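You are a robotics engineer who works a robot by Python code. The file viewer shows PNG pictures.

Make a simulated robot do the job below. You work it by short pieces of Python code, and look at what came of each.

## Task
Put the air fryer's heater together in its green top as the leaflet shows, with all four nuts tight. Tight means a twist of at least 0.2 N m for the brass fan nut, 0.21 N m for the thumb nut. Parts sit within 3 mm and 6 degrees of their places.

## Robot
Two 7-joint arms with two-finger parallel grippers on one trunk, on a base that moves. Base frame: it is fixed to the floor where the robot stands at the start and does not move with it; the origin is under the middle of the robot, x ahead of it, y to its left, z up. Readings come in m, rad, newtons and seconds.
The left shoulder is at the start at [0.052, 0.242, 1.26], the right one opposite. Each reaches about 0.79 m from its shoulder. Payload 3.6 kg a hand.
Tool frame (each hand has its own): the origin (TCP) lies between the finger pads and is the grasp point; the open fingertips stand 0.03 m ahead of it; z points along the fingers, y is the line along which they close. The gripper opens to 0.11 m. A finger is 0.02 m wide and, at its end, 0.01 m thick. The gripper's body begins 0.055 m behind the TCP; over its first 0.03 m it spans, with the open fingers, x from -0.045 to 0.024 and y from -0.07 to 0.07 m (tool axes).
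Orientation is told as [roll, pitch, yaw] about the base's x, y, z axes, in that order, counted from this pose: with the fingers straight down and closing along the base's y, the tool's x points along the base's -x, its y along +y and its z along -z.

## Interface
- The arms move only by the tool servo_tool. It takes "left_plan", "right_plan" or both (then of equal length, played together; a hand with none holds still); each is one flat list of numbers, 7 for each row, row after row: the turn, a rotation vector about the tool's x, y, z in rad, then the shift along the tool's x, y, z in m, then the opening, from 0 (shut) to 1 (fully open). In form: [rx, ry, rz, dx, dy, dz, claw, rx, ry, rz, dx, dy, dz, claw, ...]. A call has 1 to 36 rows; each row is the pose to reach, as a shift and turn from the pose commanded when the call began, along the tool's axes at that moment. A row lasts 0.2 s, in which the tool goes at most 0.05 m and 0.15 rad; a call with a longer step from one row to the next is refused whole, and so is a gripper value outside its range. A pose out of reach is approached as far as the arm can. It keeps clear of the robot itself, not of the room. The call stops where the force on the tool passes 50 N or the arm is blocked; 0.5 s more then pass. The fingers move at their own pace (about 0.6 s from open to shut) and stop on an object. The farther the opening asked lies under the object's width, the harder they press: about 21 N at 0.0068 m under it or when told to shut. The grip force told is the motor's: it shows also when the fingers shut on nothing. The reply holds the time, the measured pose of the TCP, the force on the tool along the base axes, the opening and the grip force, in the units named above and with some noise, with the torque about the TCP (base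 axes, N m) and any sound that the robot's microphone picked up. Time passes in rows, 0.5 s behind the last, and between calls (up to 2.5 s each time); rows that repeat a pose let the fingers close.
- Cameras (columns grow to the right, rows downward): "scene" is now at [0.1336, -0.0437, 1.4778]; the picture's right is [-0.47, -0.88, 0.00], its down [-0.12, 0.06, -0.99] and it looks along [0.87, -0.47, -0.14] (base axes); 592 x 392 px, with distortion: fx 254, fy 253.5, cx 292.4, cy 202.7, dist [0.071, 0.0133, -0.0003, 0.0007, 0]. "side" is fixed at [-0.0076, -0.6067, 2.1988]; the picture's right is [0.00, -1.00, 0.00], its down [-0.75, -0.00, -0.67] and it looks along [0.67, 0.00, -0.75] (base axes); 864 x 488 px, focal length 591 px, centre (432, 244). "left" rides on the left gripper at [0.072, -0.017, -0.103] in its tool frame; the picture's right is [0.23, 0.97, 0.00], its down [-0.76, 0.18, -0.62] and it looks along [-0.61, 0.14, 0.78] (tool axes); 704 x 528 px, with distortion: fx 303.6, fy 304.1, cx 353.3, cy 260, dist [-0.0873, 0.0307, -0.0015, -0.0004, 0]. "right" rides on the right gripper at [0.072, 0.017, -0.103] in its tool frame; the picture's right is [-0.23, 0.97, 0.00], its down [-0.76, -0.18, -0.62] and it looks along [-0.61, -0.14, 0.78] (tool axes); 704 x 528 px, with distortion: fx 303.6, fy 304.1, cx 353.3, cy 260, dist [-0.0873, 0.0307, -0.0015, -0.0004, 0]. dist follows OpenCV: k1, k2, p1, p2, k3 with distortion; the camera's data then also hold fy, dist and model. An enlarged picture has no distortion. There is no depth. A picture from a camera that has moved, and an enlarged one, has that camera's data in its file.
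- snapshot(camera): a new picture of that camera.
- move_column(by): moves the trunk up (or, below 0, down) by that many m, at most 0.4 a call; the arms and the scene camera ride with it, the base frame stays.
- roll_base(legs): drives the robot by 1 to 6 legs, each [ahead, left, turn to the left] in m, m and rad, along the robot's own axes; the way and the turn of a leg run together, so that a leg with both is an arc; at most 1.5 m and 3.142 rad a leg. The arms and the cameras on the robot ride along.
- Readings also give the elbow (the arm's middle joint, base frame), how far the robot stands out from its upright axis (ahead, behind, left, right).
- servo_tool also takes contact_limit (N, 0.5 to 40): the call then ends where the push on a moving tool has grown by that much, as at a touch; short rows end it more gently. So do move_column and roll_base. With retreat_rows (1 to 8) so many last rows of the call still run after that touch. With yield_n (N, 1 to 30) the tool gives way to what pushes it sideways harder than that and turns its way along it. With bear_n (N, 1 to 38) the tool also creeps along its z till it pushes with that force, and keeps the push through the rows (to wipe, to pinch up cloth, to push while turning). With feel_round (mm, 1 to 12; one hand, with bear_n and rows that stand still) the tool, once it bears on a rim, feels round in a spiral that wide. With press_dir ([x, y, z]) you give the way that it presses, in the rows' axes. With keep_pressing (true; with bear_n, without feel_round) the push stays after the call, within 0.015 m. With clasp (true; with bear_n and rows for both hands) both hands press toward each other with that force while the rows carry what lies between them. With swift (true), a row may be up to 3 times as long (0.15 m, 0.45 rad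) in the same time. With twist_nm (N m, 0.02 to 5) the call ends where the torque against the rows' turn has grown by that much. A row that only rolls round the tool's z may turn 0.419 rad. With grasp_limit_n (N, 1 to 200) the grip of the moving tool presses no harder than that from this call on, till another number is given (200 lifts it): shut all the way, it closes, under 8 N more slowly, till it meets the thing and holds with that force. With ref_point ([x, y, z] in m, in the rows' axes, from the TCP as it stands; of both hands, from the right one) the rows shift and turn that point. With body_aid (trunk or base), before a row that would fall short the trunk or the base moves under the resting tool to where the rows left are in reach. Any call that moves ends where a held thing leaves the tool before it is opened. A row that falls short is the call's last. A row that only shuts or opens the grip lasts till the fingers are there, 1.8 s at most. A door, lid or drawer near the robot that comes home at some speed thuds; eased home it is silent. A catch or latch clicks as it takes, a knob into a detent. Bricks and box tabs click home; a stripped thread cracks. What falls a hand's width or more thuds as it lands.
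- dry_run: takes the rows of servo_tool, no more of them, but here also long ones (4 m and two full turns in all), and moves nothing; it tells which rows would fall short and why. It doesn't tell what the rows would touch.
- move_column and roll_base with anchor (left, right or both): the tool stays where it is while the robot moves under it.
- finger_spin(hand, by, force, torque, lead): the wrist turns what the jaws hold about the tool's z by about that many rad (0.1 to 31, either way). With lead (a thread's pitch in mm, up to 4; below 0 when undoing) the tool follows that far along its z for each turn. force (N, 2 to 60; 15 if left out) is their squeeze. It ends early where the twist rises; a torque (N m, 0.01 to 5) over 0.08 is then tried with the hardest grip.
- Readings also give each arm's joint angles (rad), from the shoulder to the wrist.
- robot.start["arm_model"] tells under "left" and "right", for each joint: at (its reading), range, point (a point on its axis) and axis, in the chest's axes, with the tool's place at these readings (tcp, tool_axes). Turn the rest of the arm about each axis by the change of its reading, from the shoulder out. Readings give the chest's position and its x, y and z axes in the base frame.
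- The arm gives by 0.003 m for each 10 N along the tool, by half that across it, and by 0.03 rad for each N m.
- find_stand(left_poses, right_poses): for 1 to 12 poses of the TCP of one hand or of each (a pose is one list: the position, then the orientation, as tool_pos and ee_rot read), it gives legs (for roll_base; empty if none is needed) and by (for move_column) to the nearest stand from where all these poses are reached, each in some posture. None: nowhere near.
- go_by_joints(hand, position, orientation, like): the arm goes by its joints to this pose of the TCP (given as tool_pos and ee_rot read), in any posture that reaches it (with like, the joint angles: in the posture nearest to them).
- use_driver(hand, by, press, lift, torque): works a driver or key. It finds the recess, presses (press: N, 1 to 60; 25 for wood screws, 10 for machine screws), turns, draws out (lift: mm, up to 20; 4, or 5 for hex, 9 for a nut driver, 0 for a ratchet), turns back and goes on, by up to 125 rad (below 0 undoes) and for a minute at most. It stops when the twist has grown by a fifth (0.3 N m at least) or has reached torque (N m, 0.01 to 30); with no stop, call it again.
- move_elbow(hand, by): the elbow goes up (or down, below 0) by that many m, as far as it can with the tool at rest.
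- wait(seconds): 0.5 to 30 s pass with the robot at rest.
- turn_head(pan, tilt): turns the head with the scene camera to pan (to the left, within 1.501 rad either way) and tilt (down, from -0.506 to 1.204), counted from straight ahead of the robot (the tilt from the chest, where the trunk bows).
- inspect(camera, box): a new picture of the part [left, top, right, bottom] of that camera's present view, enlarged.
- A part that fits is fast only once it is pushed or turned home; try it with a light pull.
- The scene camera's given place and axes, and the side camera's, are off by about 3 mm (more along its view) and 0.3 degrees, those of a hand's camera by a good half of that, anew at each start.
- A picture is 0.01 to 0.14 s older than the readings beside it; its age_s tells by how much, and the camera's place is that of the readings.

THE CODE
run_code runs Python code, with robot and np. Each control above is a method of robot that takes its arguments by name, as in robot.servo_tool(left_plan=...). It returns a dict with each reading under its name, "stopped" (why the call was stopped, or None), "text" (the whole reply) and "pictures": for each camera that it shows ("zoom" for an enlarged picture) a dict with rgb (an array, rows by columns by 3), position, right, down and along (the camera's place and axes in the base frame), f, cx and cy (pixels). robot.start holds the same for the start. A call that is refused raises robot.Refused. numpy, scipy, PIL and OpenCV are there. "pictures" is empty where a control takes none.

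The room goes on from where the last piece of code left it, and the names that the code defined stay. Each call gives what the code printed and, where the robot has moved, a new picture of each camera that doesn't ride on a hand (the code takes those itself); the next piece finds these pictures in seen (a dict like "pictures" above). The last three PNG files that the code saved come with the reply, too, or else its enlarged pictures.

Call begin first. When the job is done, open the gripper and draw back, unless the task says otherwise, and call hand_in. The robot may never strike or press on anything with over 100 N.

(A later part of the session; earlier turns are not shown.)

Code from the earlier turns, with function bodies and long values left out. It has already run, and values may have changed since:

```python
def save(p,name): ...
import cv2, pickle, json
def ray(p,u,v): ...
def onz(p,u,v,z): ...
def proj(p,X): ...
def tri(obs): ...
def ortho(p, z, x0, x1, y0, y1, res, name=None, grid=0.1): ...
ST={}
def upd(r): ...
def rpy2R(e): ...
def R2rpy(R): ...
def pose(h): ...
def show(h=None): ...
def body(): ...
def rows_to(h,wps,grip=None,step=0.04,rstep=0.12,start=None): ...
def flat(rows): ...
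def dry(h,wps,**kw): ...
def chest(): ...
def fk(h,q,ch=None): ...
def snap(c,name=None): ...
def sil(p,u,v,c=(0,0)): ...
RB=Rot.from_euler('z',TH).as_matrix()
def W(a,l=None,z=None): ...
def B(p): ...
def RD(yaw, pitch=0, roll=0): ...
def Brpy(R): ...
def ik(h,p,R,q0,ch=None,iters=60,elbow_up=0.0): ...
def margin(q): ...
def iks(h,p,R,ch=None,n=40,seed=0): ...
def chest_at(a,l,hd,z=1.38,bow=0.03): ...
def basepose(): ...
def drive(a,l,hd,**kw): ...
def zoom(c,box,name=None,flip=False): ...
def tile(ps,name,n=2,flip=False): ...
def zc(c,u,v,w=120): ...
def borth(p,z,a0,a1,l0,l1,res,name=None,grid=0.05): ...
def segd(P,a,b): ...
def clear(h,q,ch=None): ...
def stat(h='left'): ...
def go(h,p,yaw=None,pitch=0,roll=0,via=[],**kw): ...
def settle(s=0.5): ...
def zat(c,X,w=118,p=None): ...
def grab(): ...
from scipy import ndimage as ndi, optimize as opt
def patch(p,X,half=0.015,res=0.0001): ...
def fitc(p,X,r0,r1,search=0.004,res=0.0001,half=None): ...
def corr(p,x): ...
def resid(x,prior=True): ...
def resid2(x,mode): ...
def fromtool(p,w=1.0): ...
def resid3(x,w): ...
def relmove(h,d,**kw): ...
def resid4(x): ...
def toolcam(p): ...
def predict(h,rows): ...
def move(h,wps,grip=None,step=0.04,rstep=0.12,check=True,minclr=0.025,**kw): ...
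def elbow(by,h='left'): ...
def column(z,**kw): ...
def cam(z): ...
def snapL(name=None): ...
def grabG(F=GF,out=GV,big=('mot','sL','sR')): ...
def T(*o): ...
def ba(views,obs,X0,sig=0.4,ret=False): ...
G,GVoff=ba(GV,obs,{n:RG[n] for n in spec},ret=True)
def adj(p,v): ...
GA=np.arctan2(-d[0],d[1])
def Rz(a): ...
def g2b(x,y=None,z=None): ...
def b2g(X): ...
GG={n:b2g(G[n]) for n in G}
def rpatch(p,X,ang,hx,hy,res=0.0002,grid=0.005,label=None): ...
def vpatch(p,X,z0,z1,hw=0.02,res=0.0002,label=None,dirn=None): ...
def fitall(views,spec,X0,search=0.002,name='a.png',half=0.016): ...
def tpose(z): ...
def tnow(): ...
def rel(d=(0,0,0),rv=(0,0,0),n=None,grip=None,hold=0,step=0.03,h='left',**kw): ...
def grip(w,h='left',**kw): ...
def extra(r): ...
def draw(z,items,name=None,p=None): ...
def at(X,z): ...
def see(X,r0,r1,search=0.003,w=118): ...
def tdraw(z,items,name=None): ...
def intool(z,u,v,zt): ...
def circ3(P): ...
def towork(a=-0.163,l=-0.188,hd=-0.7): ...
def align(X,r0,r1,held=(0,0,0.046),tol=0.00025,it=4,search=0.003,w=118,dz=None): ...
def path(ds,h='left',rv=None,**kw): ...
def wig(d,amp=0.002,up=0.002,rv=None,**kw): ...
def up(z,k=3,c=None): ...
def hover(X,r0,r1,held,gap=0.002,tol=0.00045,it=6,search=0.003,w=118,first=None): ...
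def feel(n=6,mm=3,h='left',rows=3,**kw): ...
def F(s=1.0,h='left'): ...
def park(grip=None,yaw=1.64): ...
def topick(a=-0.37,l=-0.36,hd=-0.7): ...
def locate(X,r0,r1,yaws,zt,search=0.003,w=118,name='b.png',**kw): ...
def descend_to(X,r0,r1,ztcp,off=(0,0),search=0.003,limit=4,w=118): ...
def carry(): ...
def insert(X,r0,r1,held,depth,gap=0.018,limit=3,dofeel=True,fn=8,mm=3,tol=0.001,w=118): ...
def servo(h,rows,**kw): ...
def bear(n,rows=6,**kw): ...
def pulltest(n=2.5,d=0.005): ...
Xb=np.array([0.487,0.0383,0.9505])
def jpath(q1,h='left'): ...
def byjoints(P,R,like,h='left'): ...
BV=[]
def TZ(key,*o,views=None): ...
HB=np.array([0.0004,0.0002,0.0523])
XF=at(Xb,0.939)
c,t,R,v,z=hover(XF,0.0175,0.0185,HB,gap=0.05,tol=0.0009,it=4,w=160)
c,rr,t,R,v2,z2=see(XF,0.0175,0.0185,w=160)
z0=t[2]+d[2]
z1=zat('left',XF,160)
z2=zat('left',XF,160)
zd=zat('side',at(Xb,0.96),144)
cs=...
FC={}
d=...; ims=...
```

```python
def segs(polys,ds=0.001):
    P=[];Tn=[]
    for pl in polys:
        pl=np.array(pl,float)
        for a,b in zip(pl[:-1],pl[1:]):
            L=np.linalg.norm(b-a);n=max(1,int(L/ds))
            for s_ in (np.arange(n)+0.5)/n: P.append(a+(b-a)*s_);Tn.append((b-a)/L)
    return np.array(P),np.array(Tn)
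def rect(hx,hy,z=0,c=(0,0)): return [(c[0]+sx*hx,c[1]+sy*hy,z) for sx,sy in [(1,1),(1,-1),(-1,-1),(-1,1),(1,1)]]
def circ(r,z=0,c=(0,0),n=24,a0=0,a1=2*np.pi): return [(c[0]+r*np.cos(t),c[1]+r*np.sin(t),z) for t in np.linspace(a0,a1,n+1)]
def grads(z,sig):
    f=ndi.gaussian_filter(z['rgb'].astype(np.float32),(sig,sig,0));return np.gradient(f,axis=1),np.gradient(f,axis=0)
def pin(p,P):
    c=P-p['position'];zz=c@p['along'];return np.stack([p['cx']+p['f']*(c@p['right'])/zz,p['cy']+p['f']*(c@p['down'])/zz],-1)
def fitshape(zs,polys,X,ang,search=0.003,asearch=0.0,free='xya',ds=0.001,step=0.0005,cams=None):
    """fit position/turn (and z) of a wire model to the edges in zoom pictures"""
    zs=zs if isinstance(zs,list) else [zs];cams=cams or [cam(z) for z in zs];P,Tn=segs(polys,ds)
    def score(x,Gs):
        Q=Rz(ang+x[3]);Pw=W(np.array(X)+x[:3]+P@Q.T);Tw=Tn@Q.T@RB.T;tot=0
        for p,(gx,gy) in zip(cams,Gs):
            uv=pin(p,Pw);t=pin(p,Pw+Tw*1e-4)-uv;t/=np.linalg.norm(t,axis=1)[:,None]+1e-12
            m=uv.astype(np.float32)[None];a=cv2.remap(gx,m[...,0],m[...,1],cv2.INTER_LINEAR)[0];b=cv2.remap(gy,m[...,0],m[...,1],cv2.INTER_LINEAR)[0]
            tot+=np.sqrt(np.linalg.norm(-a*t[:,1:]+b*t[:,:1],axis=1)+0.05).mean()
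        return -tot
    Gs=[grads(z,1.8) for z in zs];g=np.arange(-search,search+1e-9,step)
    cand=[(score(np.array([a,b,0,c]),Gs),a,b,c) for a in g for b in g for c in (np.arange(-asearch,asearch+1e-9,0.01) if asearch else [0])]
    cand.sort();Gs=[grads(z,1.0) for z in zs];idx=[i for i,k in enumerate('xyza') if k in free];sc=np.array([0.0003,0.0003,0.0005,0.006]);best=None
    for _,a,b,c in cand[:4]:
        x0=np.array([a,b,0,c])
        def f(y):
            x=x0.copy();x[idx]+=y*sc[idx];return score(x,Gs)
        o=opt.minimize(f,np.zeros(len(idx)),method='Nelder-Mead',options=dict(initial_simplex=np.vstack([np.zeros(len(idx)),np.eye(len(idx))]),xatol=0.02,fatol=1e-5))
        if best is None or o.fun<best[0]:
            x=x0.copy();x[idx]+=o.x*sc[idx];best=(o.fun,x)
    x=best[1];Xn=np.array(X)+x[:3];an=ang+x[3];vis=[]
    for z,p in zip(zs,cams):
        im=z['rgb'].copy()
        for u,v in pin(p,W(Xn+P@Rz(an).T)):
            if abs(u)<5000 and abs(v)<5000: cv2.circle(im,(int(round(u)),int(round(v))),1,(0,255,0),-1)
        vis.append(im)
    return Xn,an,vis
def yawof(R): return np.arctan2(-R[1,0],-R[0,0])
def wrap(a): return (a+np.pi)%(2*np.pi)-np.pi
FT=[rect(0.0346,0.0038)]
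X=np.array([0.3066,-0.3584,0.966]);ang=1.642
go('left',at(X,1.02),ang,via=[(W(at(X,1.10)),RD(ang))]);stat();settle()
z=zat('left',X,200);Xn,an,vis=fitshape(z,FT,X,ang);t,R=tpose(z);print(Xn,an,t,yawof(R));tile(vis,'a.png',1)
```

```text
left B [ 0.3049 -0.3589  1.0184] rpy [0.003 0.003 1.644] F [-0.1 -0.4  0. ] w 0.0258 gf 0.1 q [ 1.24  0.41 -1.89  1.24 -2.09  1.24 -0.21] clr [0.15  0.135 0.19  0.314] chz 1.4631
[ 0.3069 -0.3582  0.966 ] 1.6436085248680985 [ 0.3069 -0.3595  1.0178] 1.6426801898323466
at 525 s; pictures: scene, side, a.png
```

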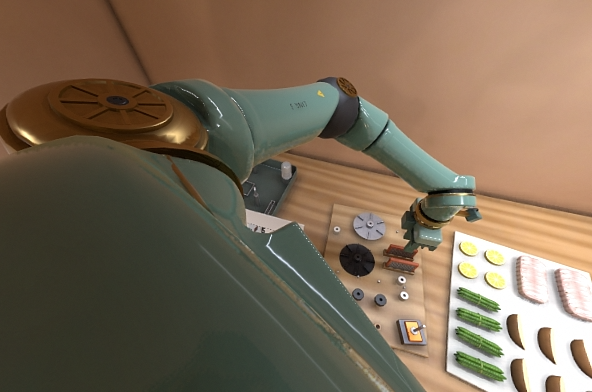

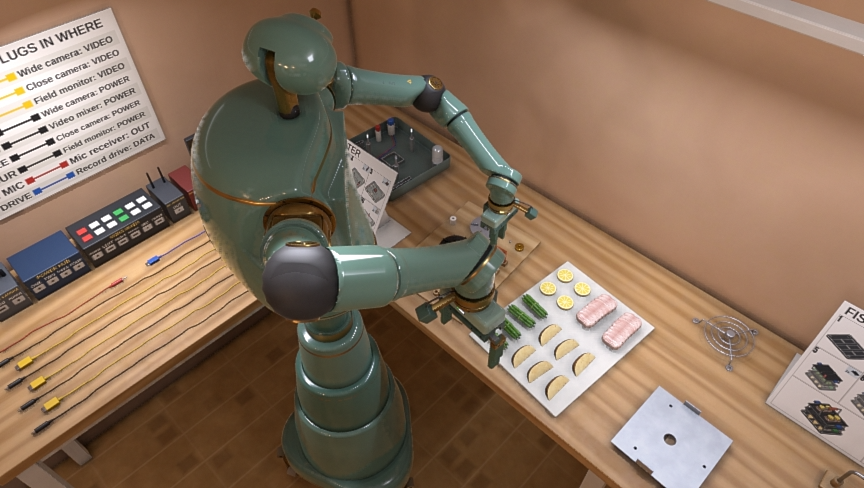

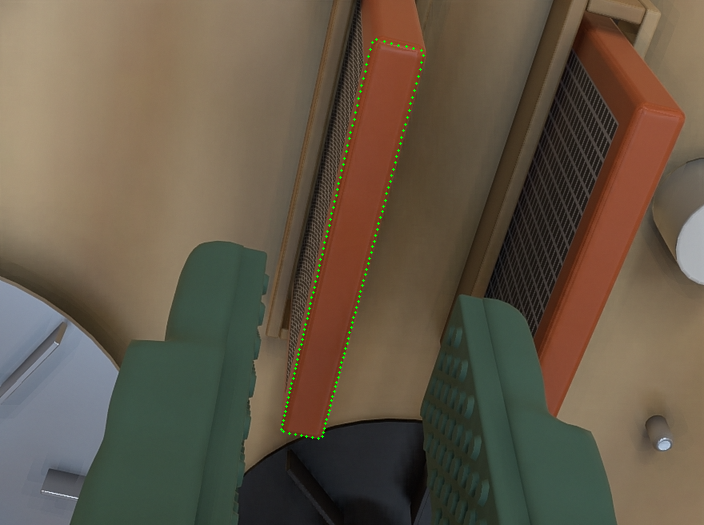

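```python
def pickfilter(Xn,an,t,R):
    d=at(Xn,0.976)-t;rv=np.cross(R[:,2],[0,0,-1.])+[0,0,wrap(an-yawof(R))]
    rel((d[0],d[1],-0.008),rv=rv);rel((0,0,d[2]+0.008),n=4,contact_limit=4)
    grip(0,grasp_limit_n=20);settle(1);stat()
    za=zat('left',Xn+[0,-0.012,-0.01],260);ta,Ra=tpose(za)
    r=rel((0,0,0.03),n=8,contact_limit=6);settle()
    zb=zat('left',Xn+[0,-0.012,0.012],260);return za,zb,ta,Ra
za,zb,ta,Ra=pickfilter(Xn,an,t,R)
hc=Ra.T@(Xn-ta);print(hc)
def box(hx,hy,z0,z1,c=(0,0)):
    a=rect(hx,hy,z0,c);b=rect(hx,hy,z1,c);return [a,b]+[[a[i],b[i]] for i in range(4)]
tile([za,tdraw(zb,[('l',pl) for pl in box(0.0347,0.004,hc[2]-0.0005,hc[2]+0.0545,(hc[0],0))])],'a.png')
```

```text
left B [ 0.3071 -0.3591  0.977 ] rpy [ 0.003 -0.004  1.643] F [1.  0.3 2.4] w 0.0073 gf 21.2 q [ 1.16  0.35 -1.88  1.09 -2.07  1.17 -0.27] clr [0.122 0.11  0.186 0.311] chz 1.4631
[-0.0006  0.0015  0.0108]
at 532 s; pictures: scene, side, a.png
```

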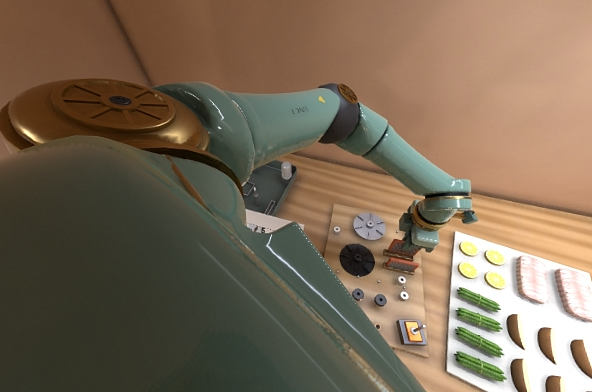

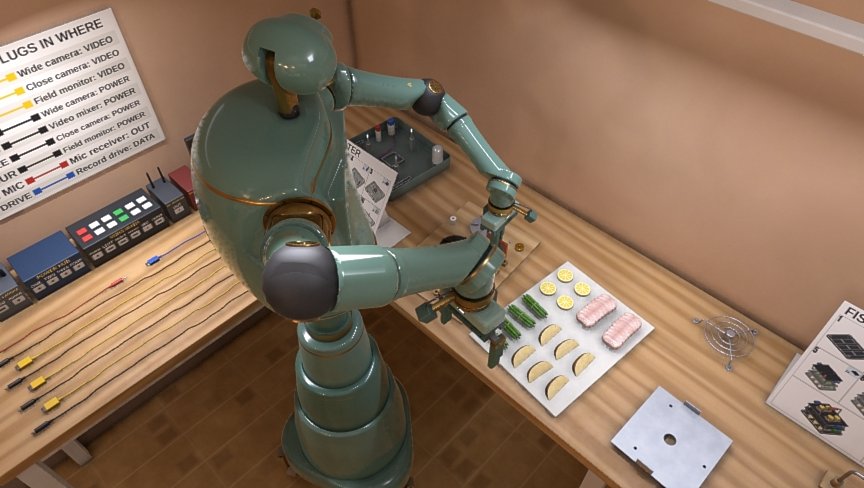

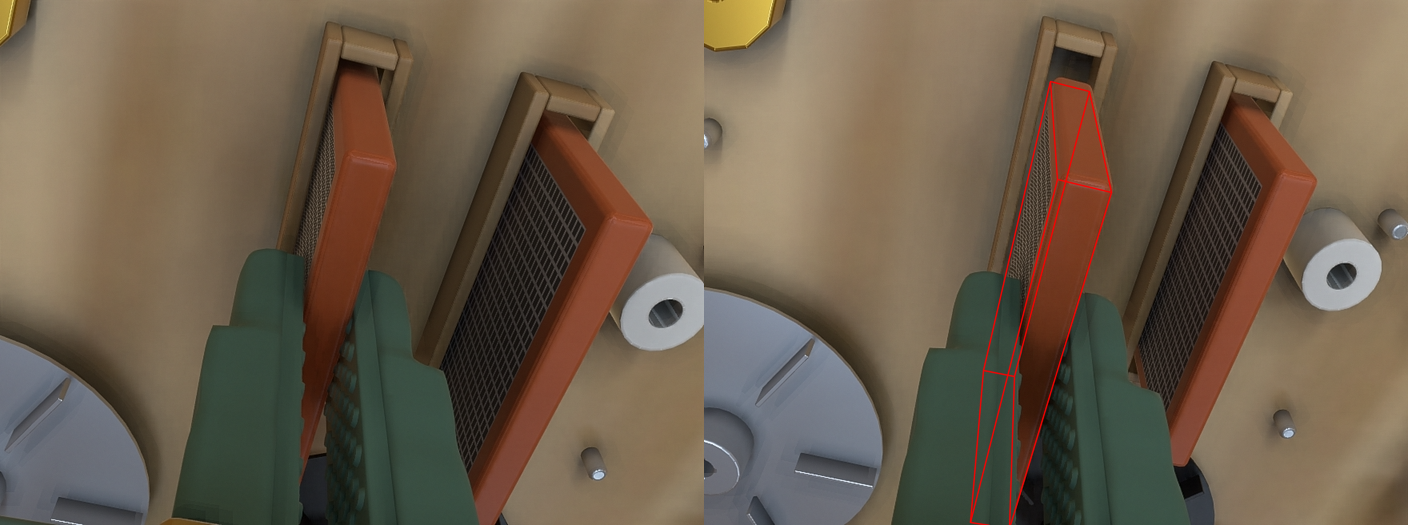

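```python
def zt_(P,w=118):
    """zoom on a tool-frame point"""
    p=snapL();t,R=tpose(p);return zat('left',t+R@np.array(P),w,cam(p))
ze=zt_((0.035,0,0.05));save(ze,'b.png')
HB=np.array([0.0008,0,0.0655])
tdraw(ze,[('l',pl) for pl in box(0.0347,0.004,0.0105,0.0655,HB[:2])],'a.png')
SLOT=[rect(0.0368,0.0063),rect(0.0353,0.0047)]
XS=g2b(GG['sL'])+[0.001,0.0005,-0.001];YS=np.pi+GA
go('left',(0.38,-0.15,1.13),2.3,via=[(W(0.31,-0.35,1.10),None)]);elbow(0.06);stat()
go('left',(0.39,0.1,1.13),YS);stat()
rows=rows_to('left',[(W(at(XS,1.11)),RD(YS)),(W(at(XS,0.985)),None)]);print(robot.dry_run(left_plan=flat(rows))['text'],predict('left',rows))
```

```text
left B [ 0.3811 -0.1465  1.1268] rpy [-0.001  0.004  2.298] F [-0.2 -0.3 -0.9] w 0.0073 gf 20.8 q [ 1.9   1.02 -2.47  1.82 -1.85  1.08  0.28] clr [0.239 0.191 0.124 0.238] chz 1.4569
left B [0.3874 0.0982 1.1314] rpy [ 0.002 -0.003  3.055] F [ 0.4  1.2 -0.2] w 0.0073 gf 21.5 q [ 1.68  1.8  -2.1   1.84 -2.1   1.37  0.29] clr [0.206 0.17  0.126 0.252] chz 1.4603
every row is in reach (array([0.1018, 0.0316, 0.0768, 0.2111]), array([ 2.3985,  2.2242, -2.5456,  1.1452, -2.256 ,  1.3003, -0.5038]))
at 537 s; pictures: scene, side, b.png, a.png
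```

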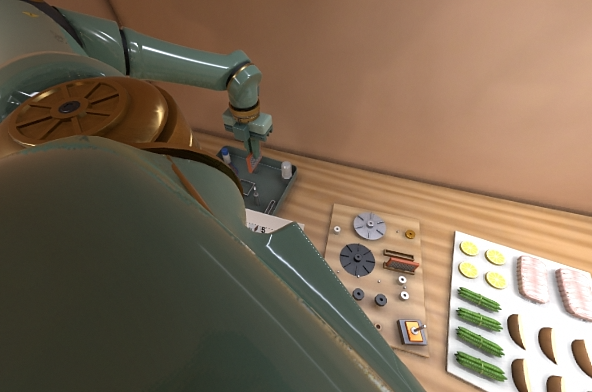

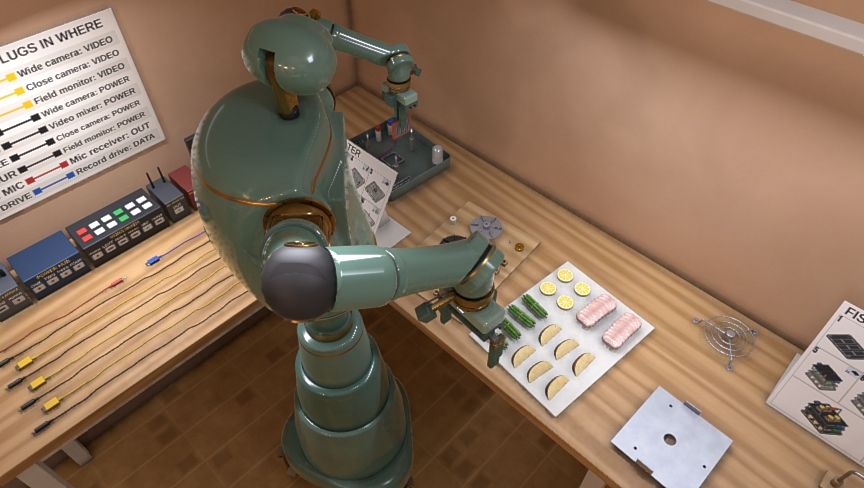

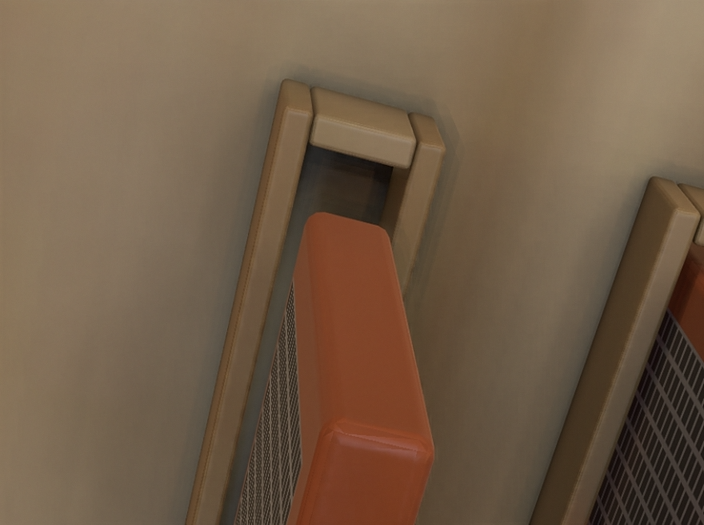

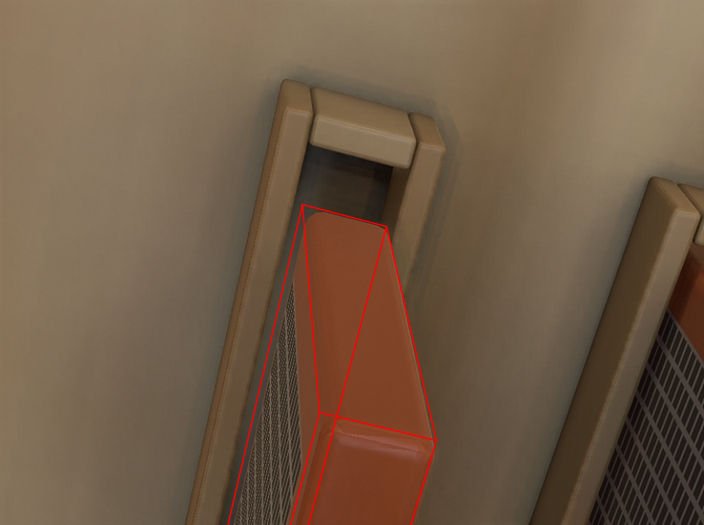

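```python
HB=np.array([0.0007,0.0002,0.0655])
go('left',at(XS,1.10),YS);stat();elbow(0.1);stat()
rows=rows_to('left',[(W(at(XS,0.983)),None)],step=0.01);print(robot.dry_run(left_plan=flat(rows))['text'],predict('left',rows))
settle();z=zat('left',XS,200);Xn,an,vis=fitshape(z,SLOT,XS,GA);print(Xn-XS,an-GA);tile(vis,'a.png',1)
```

```text
left B [0.3529 0.2988 1.0997] rpy [-0.004  0.003  3.061] F [ 0.1  0.3 -0.5] w 0.0073 gf 20.9 q [ 1.64  2.07 -2.15  1.47 -1.88  1.21 -0.31] clr [0.214 0.126 0.087 0.212] chz 1.4598
left B [0.3526 0.2986 1.0998] rpy [-0.004  0.003  3.061] F [ 0.1 -1.  -0.7] w 0.0073 gf 21.0 q [ 0.12  1.9  -1.43  1.47 -0.68  0.56 -0.57] clr [0.266 0.149 0.088 0.213] chz 1.4605
every row is in reach (array([0.1902, 0.0935, 0.0653, 0.2046]), array([ 0.1002,  1.538 , -1.4331,  1.1423, -0.6783,  0.5191, -0.5916]))
[-0.0031  0.0009  0.    ] -0.002315972408294717
at 542 s; pictures: scene, side, a.png
```

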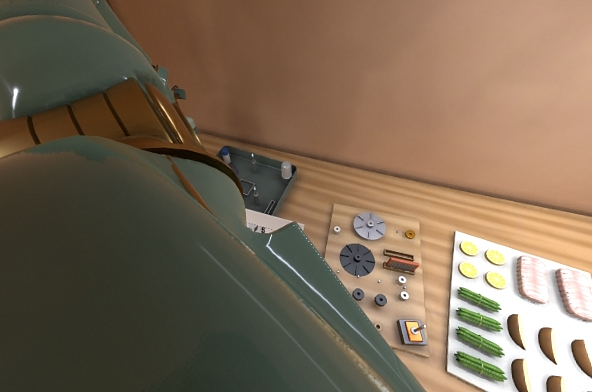

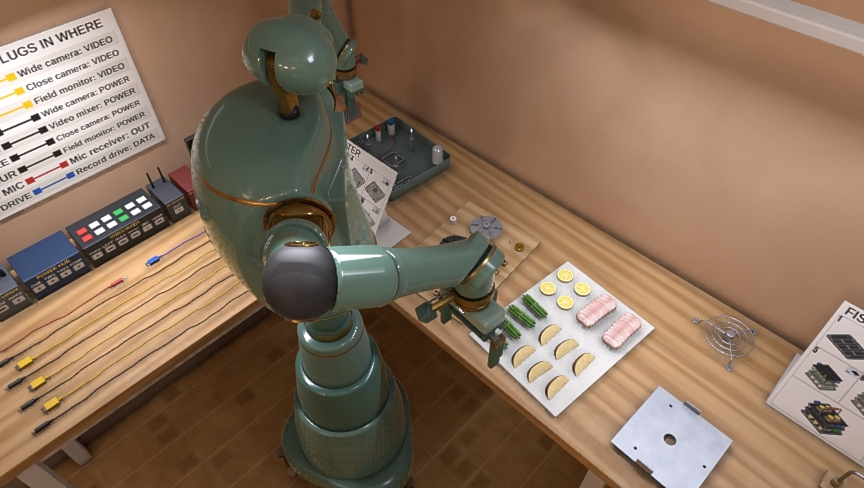

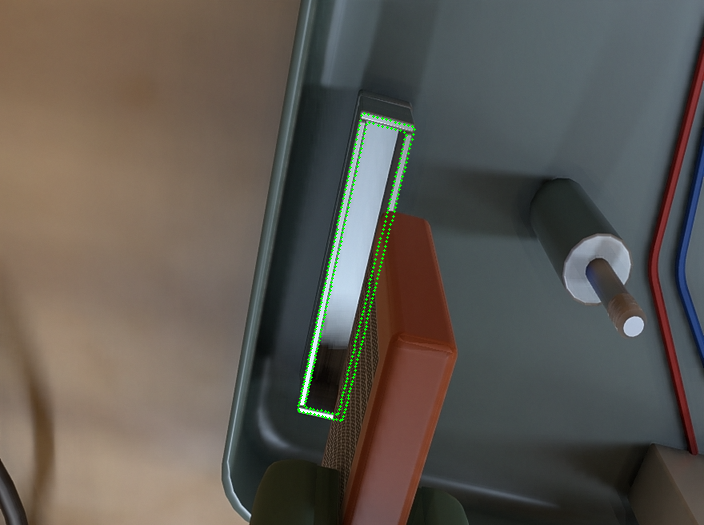

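```python
c,r,t,R,v,zz=see(G['pL'],0.0017,0.0023,0.004);print('post',c-G['pL'])
print(fitshape(z,SLOT,Xn,GA,search=0.001,free='xyza')[:2],Xn)
XS=Xn.copy()
def hover2(shape,X,ang,yawoff,held,gap,tol=0.0008,atol=0.006,it=4,w=200,zc=None,search=0.002,gain=1.0,free='xya'):
    for i in range(it):
        settle();z=zat('left',X if zc is None else zc,w);Xn,an,vis=fitshape(z,shape,X,ang,search,free=free);t,R=tpose(z)
        d=Xn-(t+R@np.array(held));da=wrap(an+yawoff-yawof(R))
        print('hover2',(d*1000).round(2),'da %.4f'%da,'X',Xn,'tilt',R[:2,2].round(4),'clr',clear('left',ST['left_joint angles']).round(3))
        rv=np.cross(R[:,2],[0,0,-1.]);rv=rv if np.linalg.norm(rv)>0.004 else rv*0
        if (np.linalg.norm(d[:2])<tol and abs(d[2]+gap)<0.002 and abs(da)<atol and np.linalg.norm(rv)<0.007) or i==it-1: break
        rv[2]=da if abs(da)>0.002 else 0
        dd=d-np.cross(rv,R@np.array(held));dz=d[2]+gap
        if dz<-0.006: rel((dd[0],dd[1],dz),rv=rv,n=4)
        else: path([(dd[0]*gain,dd[1]*gain,dz+0.003),(dd[0]*gain,dd[1]*gain,dz if abs(dz)>0.001 else 0)],rv=rv)
    return Xn,an,t,R,vis[0],z
Xn,an,t,R,v,z=hover2(SLOT,XS,GA,np.pi,HB,0.025);tile([v],'a.png',1)
```

```text
post [-0.0009  0.0018  0.    ]
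(array([0.3503, 0.2988, 0.9397]), np.float64(-0.08493859513223014)) [0.35   0.2988 0.9385]
hover2 [ -4.43   0.02 -96.35] da -0.0065 X [0.3499 0.2987 0.9385] tilt [0.0037 0.0036] clr [0.266 0.148 0.087 0.213]
hover2 [  1.01   0.85 -25.65] da 0.0060 X [0.3507 0.2979 0.9385] tilt [ 0.0002 -0.0021] clr [0.233 0.112 0.069 0.209]
hover2 [ -0.1  -0.9 -25.6] da -0.0014 X [0.3517 0.2983 0.9385] tilt [ 0.0004 -0.0009] clr [0.232 0.112 0.07  0.21 ]
hover2 [ -0.48   0.67 -25.77] da -0.0032 X [0.3511 0.2985 0.9385] tilt [ 0.0004 -0.0012] clr [0.232 0.112 0.07  0.21 ]
at 547 s; pictures: scene, side, a.png
```

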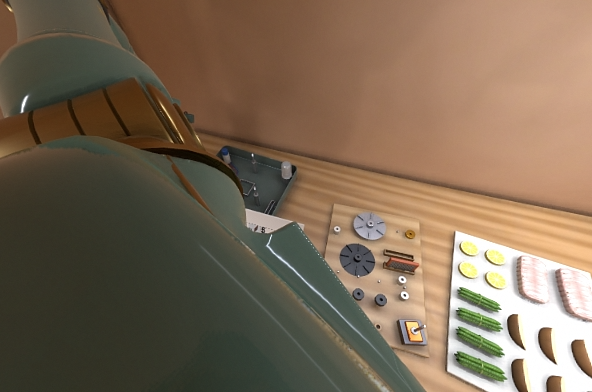

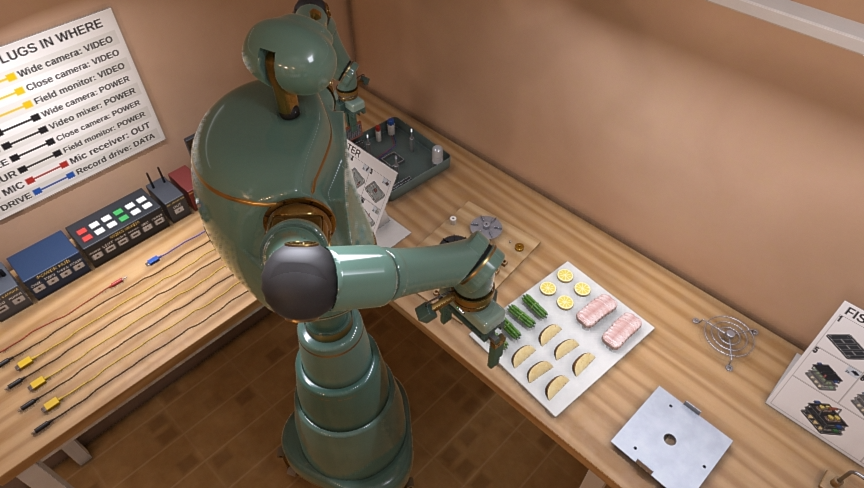

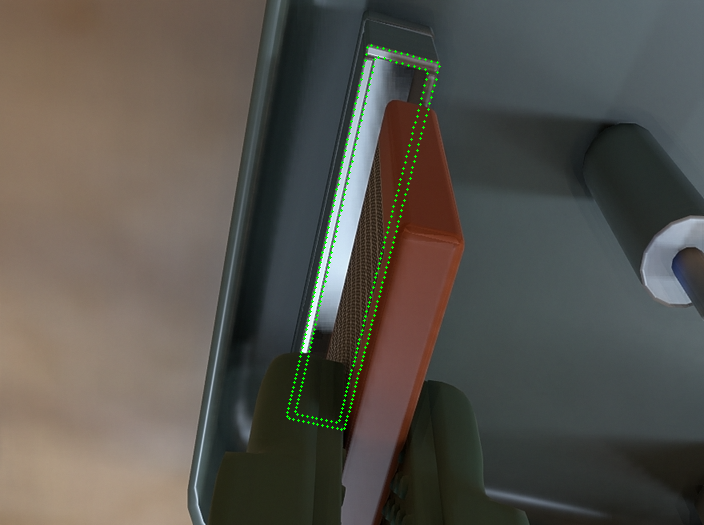

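```python
d=Xn-(t+R@HB);z0=t[2]+d[2]
rel((d[0],d[1],d[2]+0.0025),n=3,contact_limit=3);settle()
ze=zt_((0.03,0,0.06));Xn2,an2,vis=fitshape(ze,SLOT,Xn,an,0.0015,free='xy');t,R=tpose(ze);d=Xn2-(t+R@HB);print(d*1000);tile([ze,vis[0]],'a.png')
```

```text
[ 0.664   0.3419 -2.0218]
at 549 s; pictures: scene, side, a.png
```

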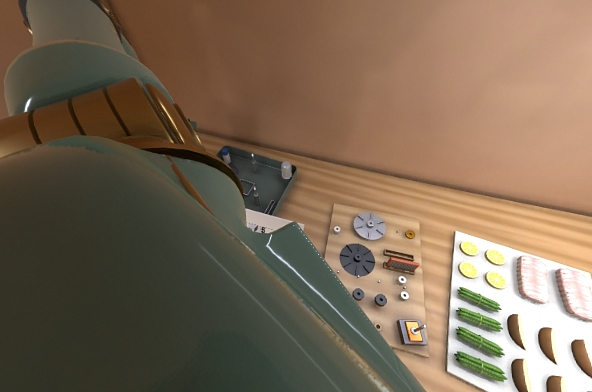

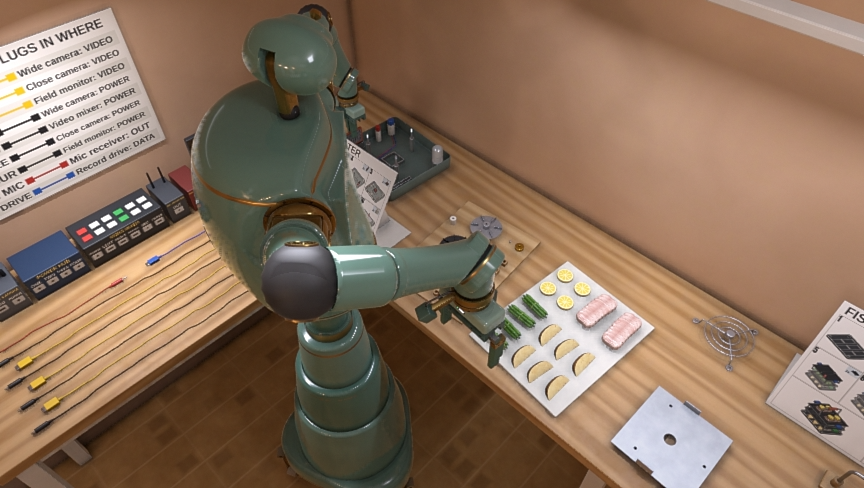

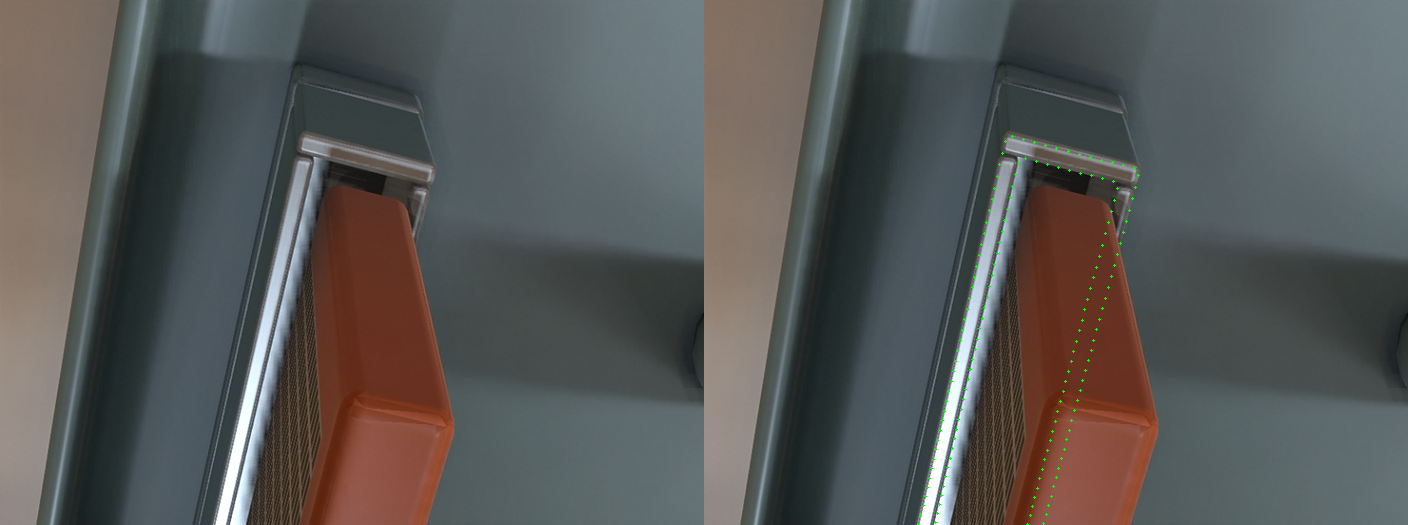

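```python
path([(0.0008,0.0003,0.002),(0.0008,0.0003,0)])
r=rel((0,0,-0.03),n=30,contact_limit=4);f=F();t,R=tnow();print('sunk',(z0-t[2])*1000,f);stat()
z1=zt_((0.03,0,0.05));save(z1,'a.png')
```

```text
STOPPED: stopped in row 8 (left hand): the force on the tool changed by as much as was asked; the commanded pose now li
sunk 2.254362229535234 [-1.8305 -0.2401  0.91  ]
left B [0.3496 0.2988 1.0016] rpy [ 0.003 -0.003  3.063] F [-2.8 -0.4  0.4] w 0.0073 gf 20.9 q [ 0.11  1.6  -1.45  1.21 -0.65  0.52 -0.6 ] clr [0.209 0.102 0.067 0.207] chz 1.4612
at 553 s; pictures: scene, side, a.png
```

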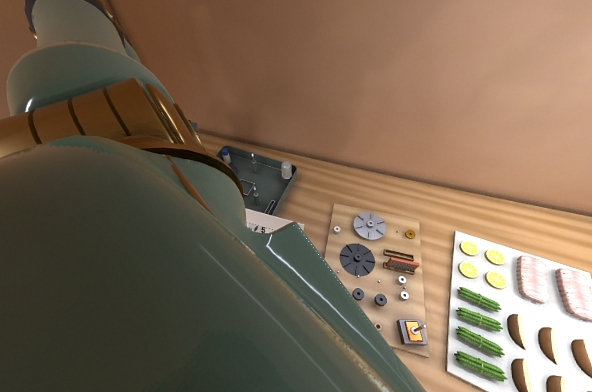

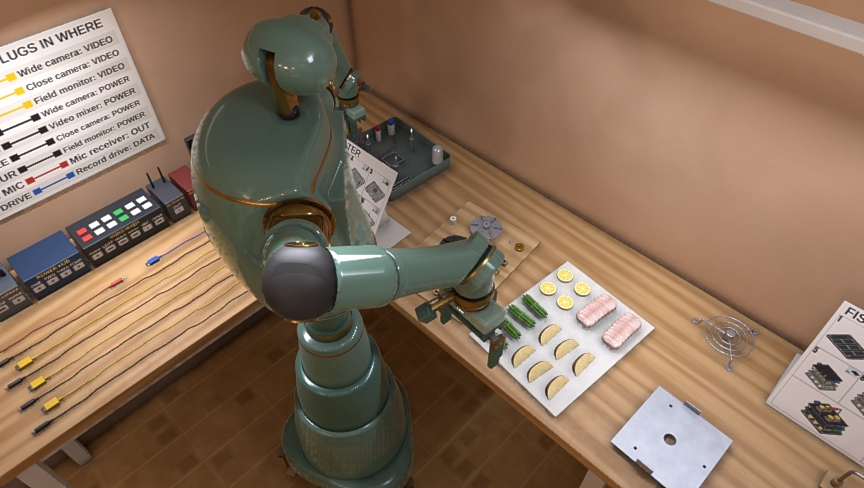

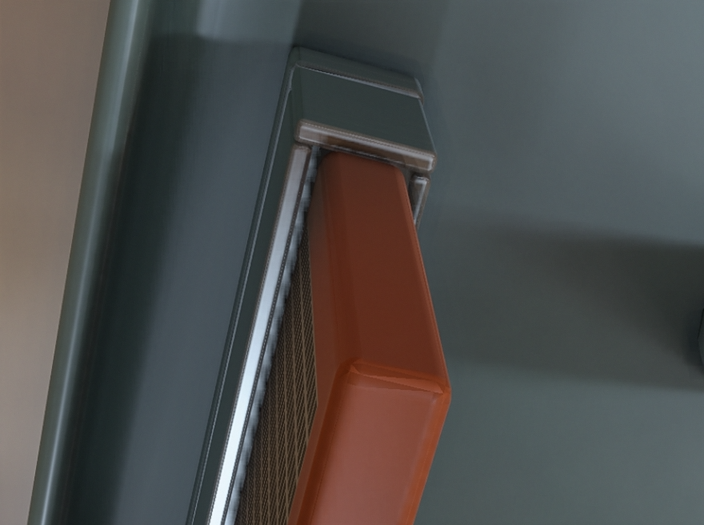

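```python
def slide(zmin,limit=4,it=6,k=0.0003):
    """go down till zmin or a firm stop, easing sideways loads"""
    last=None
    for i in range(it):
        f=F(0.6);t=tnow()[0]
        if np.linalg.norm(f[:2])>1.0: rel((np.clip(f[0]*k,-0.001,0.001),np.clip(f[1]*k,-0.001,0.001),0))
        if t[2]-zmin<0.0005: break
        r=rel((0,0,zmin-t[2]),n=int(np.clip((t[2]-zmin)/0.001,2,36)),contact_limit=limit)
        f=F(0.6);t2=tnow()[0];print('slide z %.4f'%t2[2],f.round(1))
        if 'snap' in r['text'] or 'click' in r['text'] or not r['stopped']: break
        if t[2]-t2[2]<0.0008 and i>0: break
    return tnow()[0]
t=slide(z0-0.026);print('sunk',(z0-t[2])*1000);stat()
z1=zt_((0.03,0,0.05));save(z1,'a.png')
```

```text
STOPPED: stopped in row 23 (left hand): the force on the tool changed by as much as was asked; the commanded pose now l
slide z 0.9812 [-0.   0.1  1.4]
STOPPED: stopped in row 3 (left hand): the force on the tool changed by as much as was asked; the commanded pose now li
slide z 0.9811 [0.2 0.4 1.2]
sunk 22.855423768796236
left B [0.3488 0.2983 0.9814] rpy [ 0.002 -0.003  3.063] F [0.1 0.8 0.5] w 0.0073 gf 21.0 q [ 0.1   1.53 -1.45  1.14 -0.64  0.52 -0.63] clr [0.189 0.092 0.062 0.202] chz 1.4612
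at 562 s; pictures: scene, side, a.png
```

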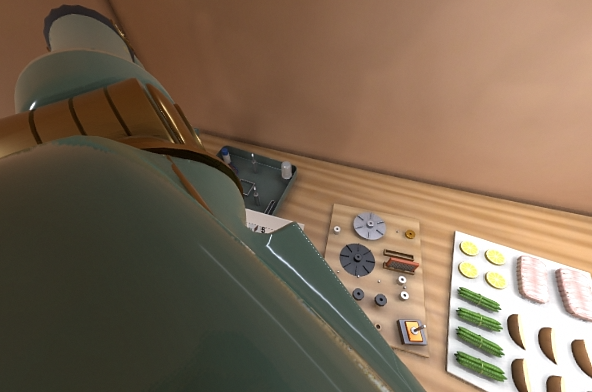

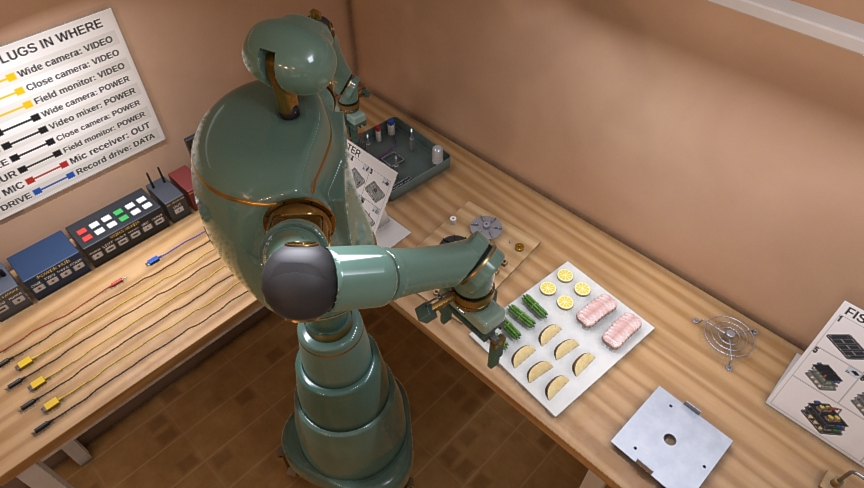

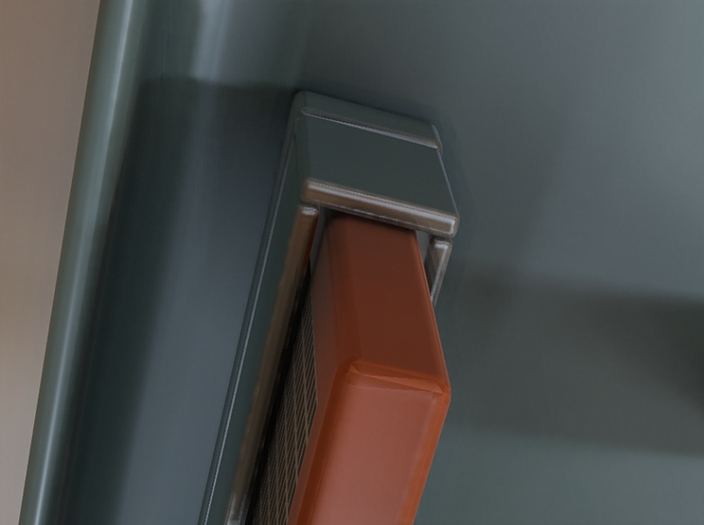

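```python
bear(8,6);bear(13,8);z1=zt_((0.03,0,0.05))
t,R=tpose(z1)
draw(z1,[('l',[Xn+Rz(GA)@np.array(p) for p in rect(0.0368,0.0063,dz)]) for dz in [0,-0.023,-0.031]],'a.png')
```

```text
bear 8 [-0.3256 -0.3107  6.89  ] [0.3501 0.2987 0.981 ]
bear 13 [-0.7385 -0.4283 11.85  ] [0.3501 0.2987 0.981 ]
at 565 s; pictures: scene, side, a.png
```

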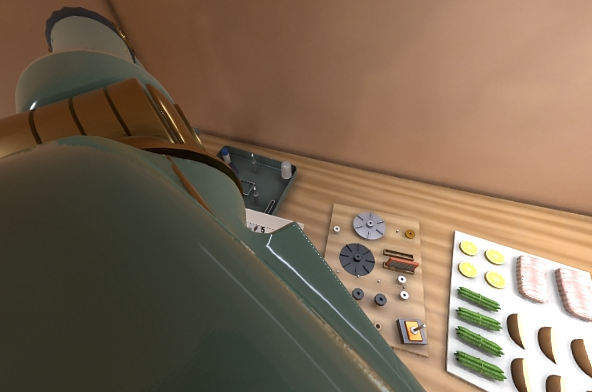

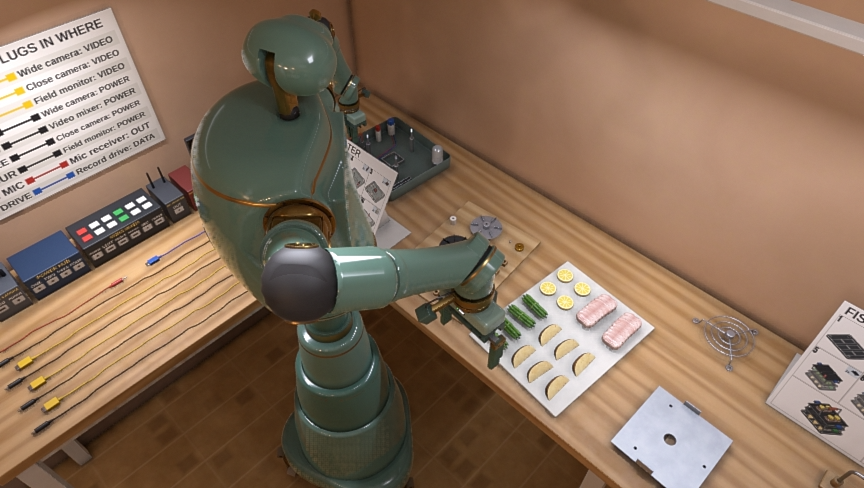

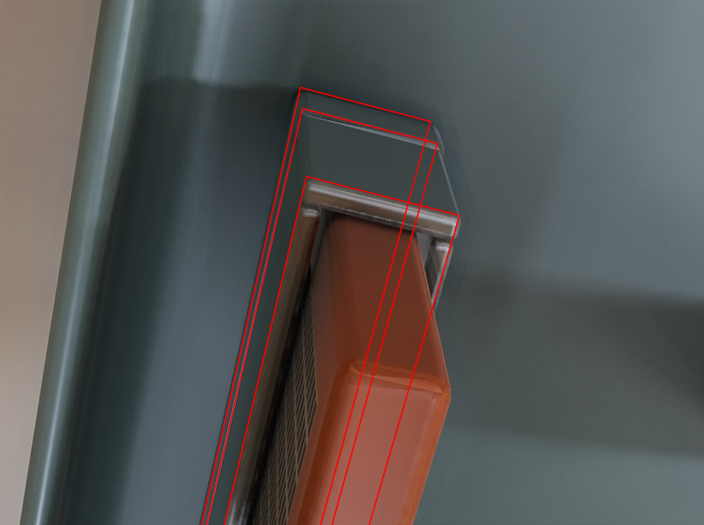

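```python
rel((0,0,0.003));grip(0.017);rel((0,0,0.05),n=5);settle();zf1=zat('left',at(XS,0.96),200)
go('left',at(XS,1.16),YS);stat()
go('left',(0.40,0.12,1.20),2.6);stat()
def toA(P=(0.42,0.03,1.22),yaw=1.64):
    if ST['left_joint angles'][0]<1.0:
        q1,ok=ik('left',W(P),RD(yaw),[2.0,1.5,-2.3,1.8,-2.1,1.5,-1.1+yaw-1.64]);Pp=jpath(q1)
        assert ok and Pp[:,2].min()>1.12 and Pp[:,0].max()<0.5 and Pp[:,0].min()>0.3
        byjoints(P,RD(yaw),q1)
    stat()
toA();save(zf1,'a.png')
```

```text
left B [0.3505 0.2988 1.1587] rpy [-0.004  0.001  3.057] F [ 0.5 -0.8  0.1] w 0.0171 gf 0.0 q [ 0.12  2.06 -1.42  1.58 -0.64  0.63 -0.62] clr [0.27  0.183 0.09  0.224] chz 1.46
left B [0.3977 0.1176 1.2008] rpy [-0.003  0.     2.601] F [-0.9 -0.7 -0.1] w 0.0171 gf 0.1 q [-0.26  2.24 -0.78  1.85 -0.91  0.63 -0.4 ] clr [0.27  0.248 0.139 0.276] chz 1.46
jpath min [0.35   0.03   1.1685] max [0.42   0.1559 1.22  ] clr [0.2038 0.1944 0.09   0.2154]
None
left B [0.4198 0.0294 1.2215] rpy [-0.003 -0.003  1.641] F [0.1 0.2 1.6] w 0.0171 gf 0.2 q [ 1.72  1.66 -1.84  1.85 -2.16  1.74 -1.14] clr [0.216 0.217 0.164 0.253] chz 1.4573
at 576 s; pictures: scene, side, a.png
```

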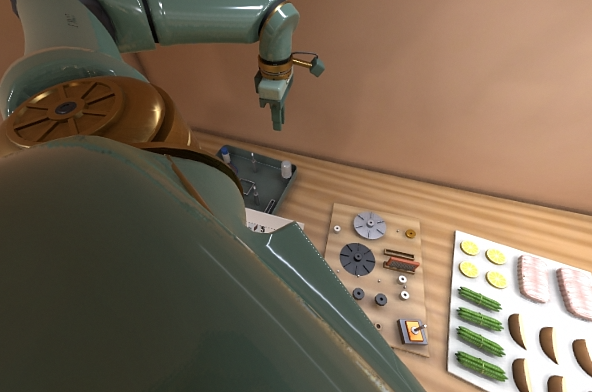

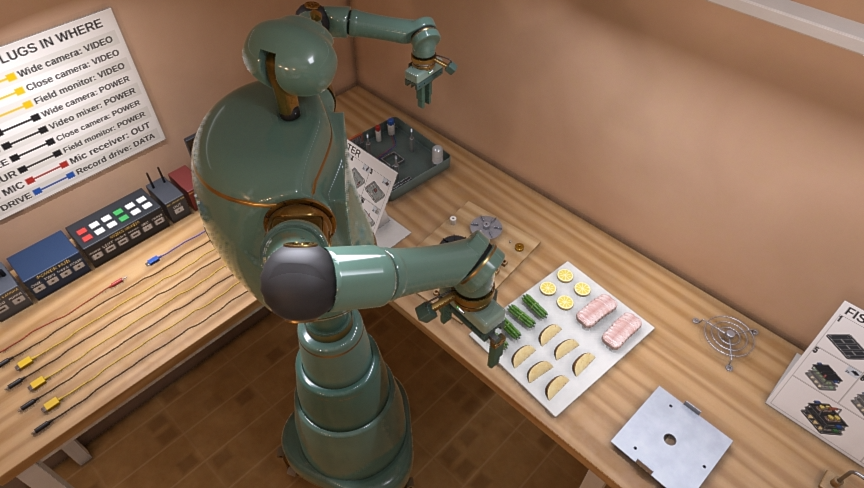

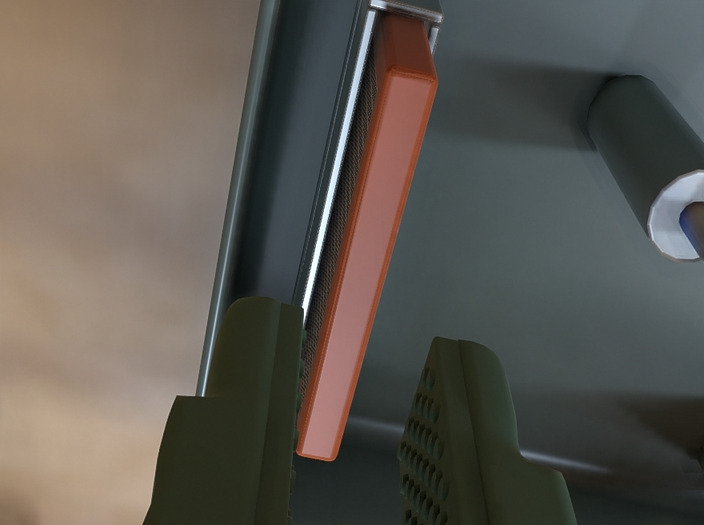

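```python
X=np.array([0.2668,-0.3613,0.966]);ang=1.644
go('left',(0.36,-0.22,1.13),ang,grip=0.026/0.11)
go('left',at(X,1.02),ang,via=[(W(at(X,1.10)),RD(ang))]);stat();settle()
z=zat('left',X,200);Xn,an,vis=fitshape(z,FT,X,ang);t,R=tpose(z);print(Xn,an,t,yawof(R))
assert np.linalg.norm(Xn-X)<0.003
za,zb,ta,Ra=pickfilter(Xn,an,t,R);hc=Ra.T@(Xn-ta);print(hc)
ze=zt_((0.035,0,0.05));HB=np.array([hc[0]+0.0005,0.0002,hc[2]+0.0547])
tile([vis[0],tdraw(ze,[('l',pl) for pl in box(0.0347,0.004,HB[2]-0.055,HB[2],HB[:2])])],'a.png')
```

```text
left B [ 0.2684 -0.3611  1.0189] rpy [-0.003  0.002  1.644] F [0.2 0.2 0.3] w 0.0262 gf 0.2 q [ 1.25  0.42 -1.86  1.4  -2.2   1.3  -0.08] clr [0.141 0.126 0.182 0.306] chz 1.452
[ 0.2661 -0.3605  0.966 ] 1.640607841258352 [ 0.2696 -0.3614  1.0199] 1.6416098180311887
left B [ 0.2646 -0.3609  0.9777] rpy [ 0.006 -0.004  1.642] F [ 1.4 -0.6  0.9] w 0.0071 gf 21.0 q [ 1.16  0.37 -1.86  1.27 -2.2   1.23 -0.1 ] clr [0.115 0.1   0.177 0.302] chz 1.4519
[-0.0009 -0.0007  0.0112]
at 587 s; pictures: scene, side, a.png
```

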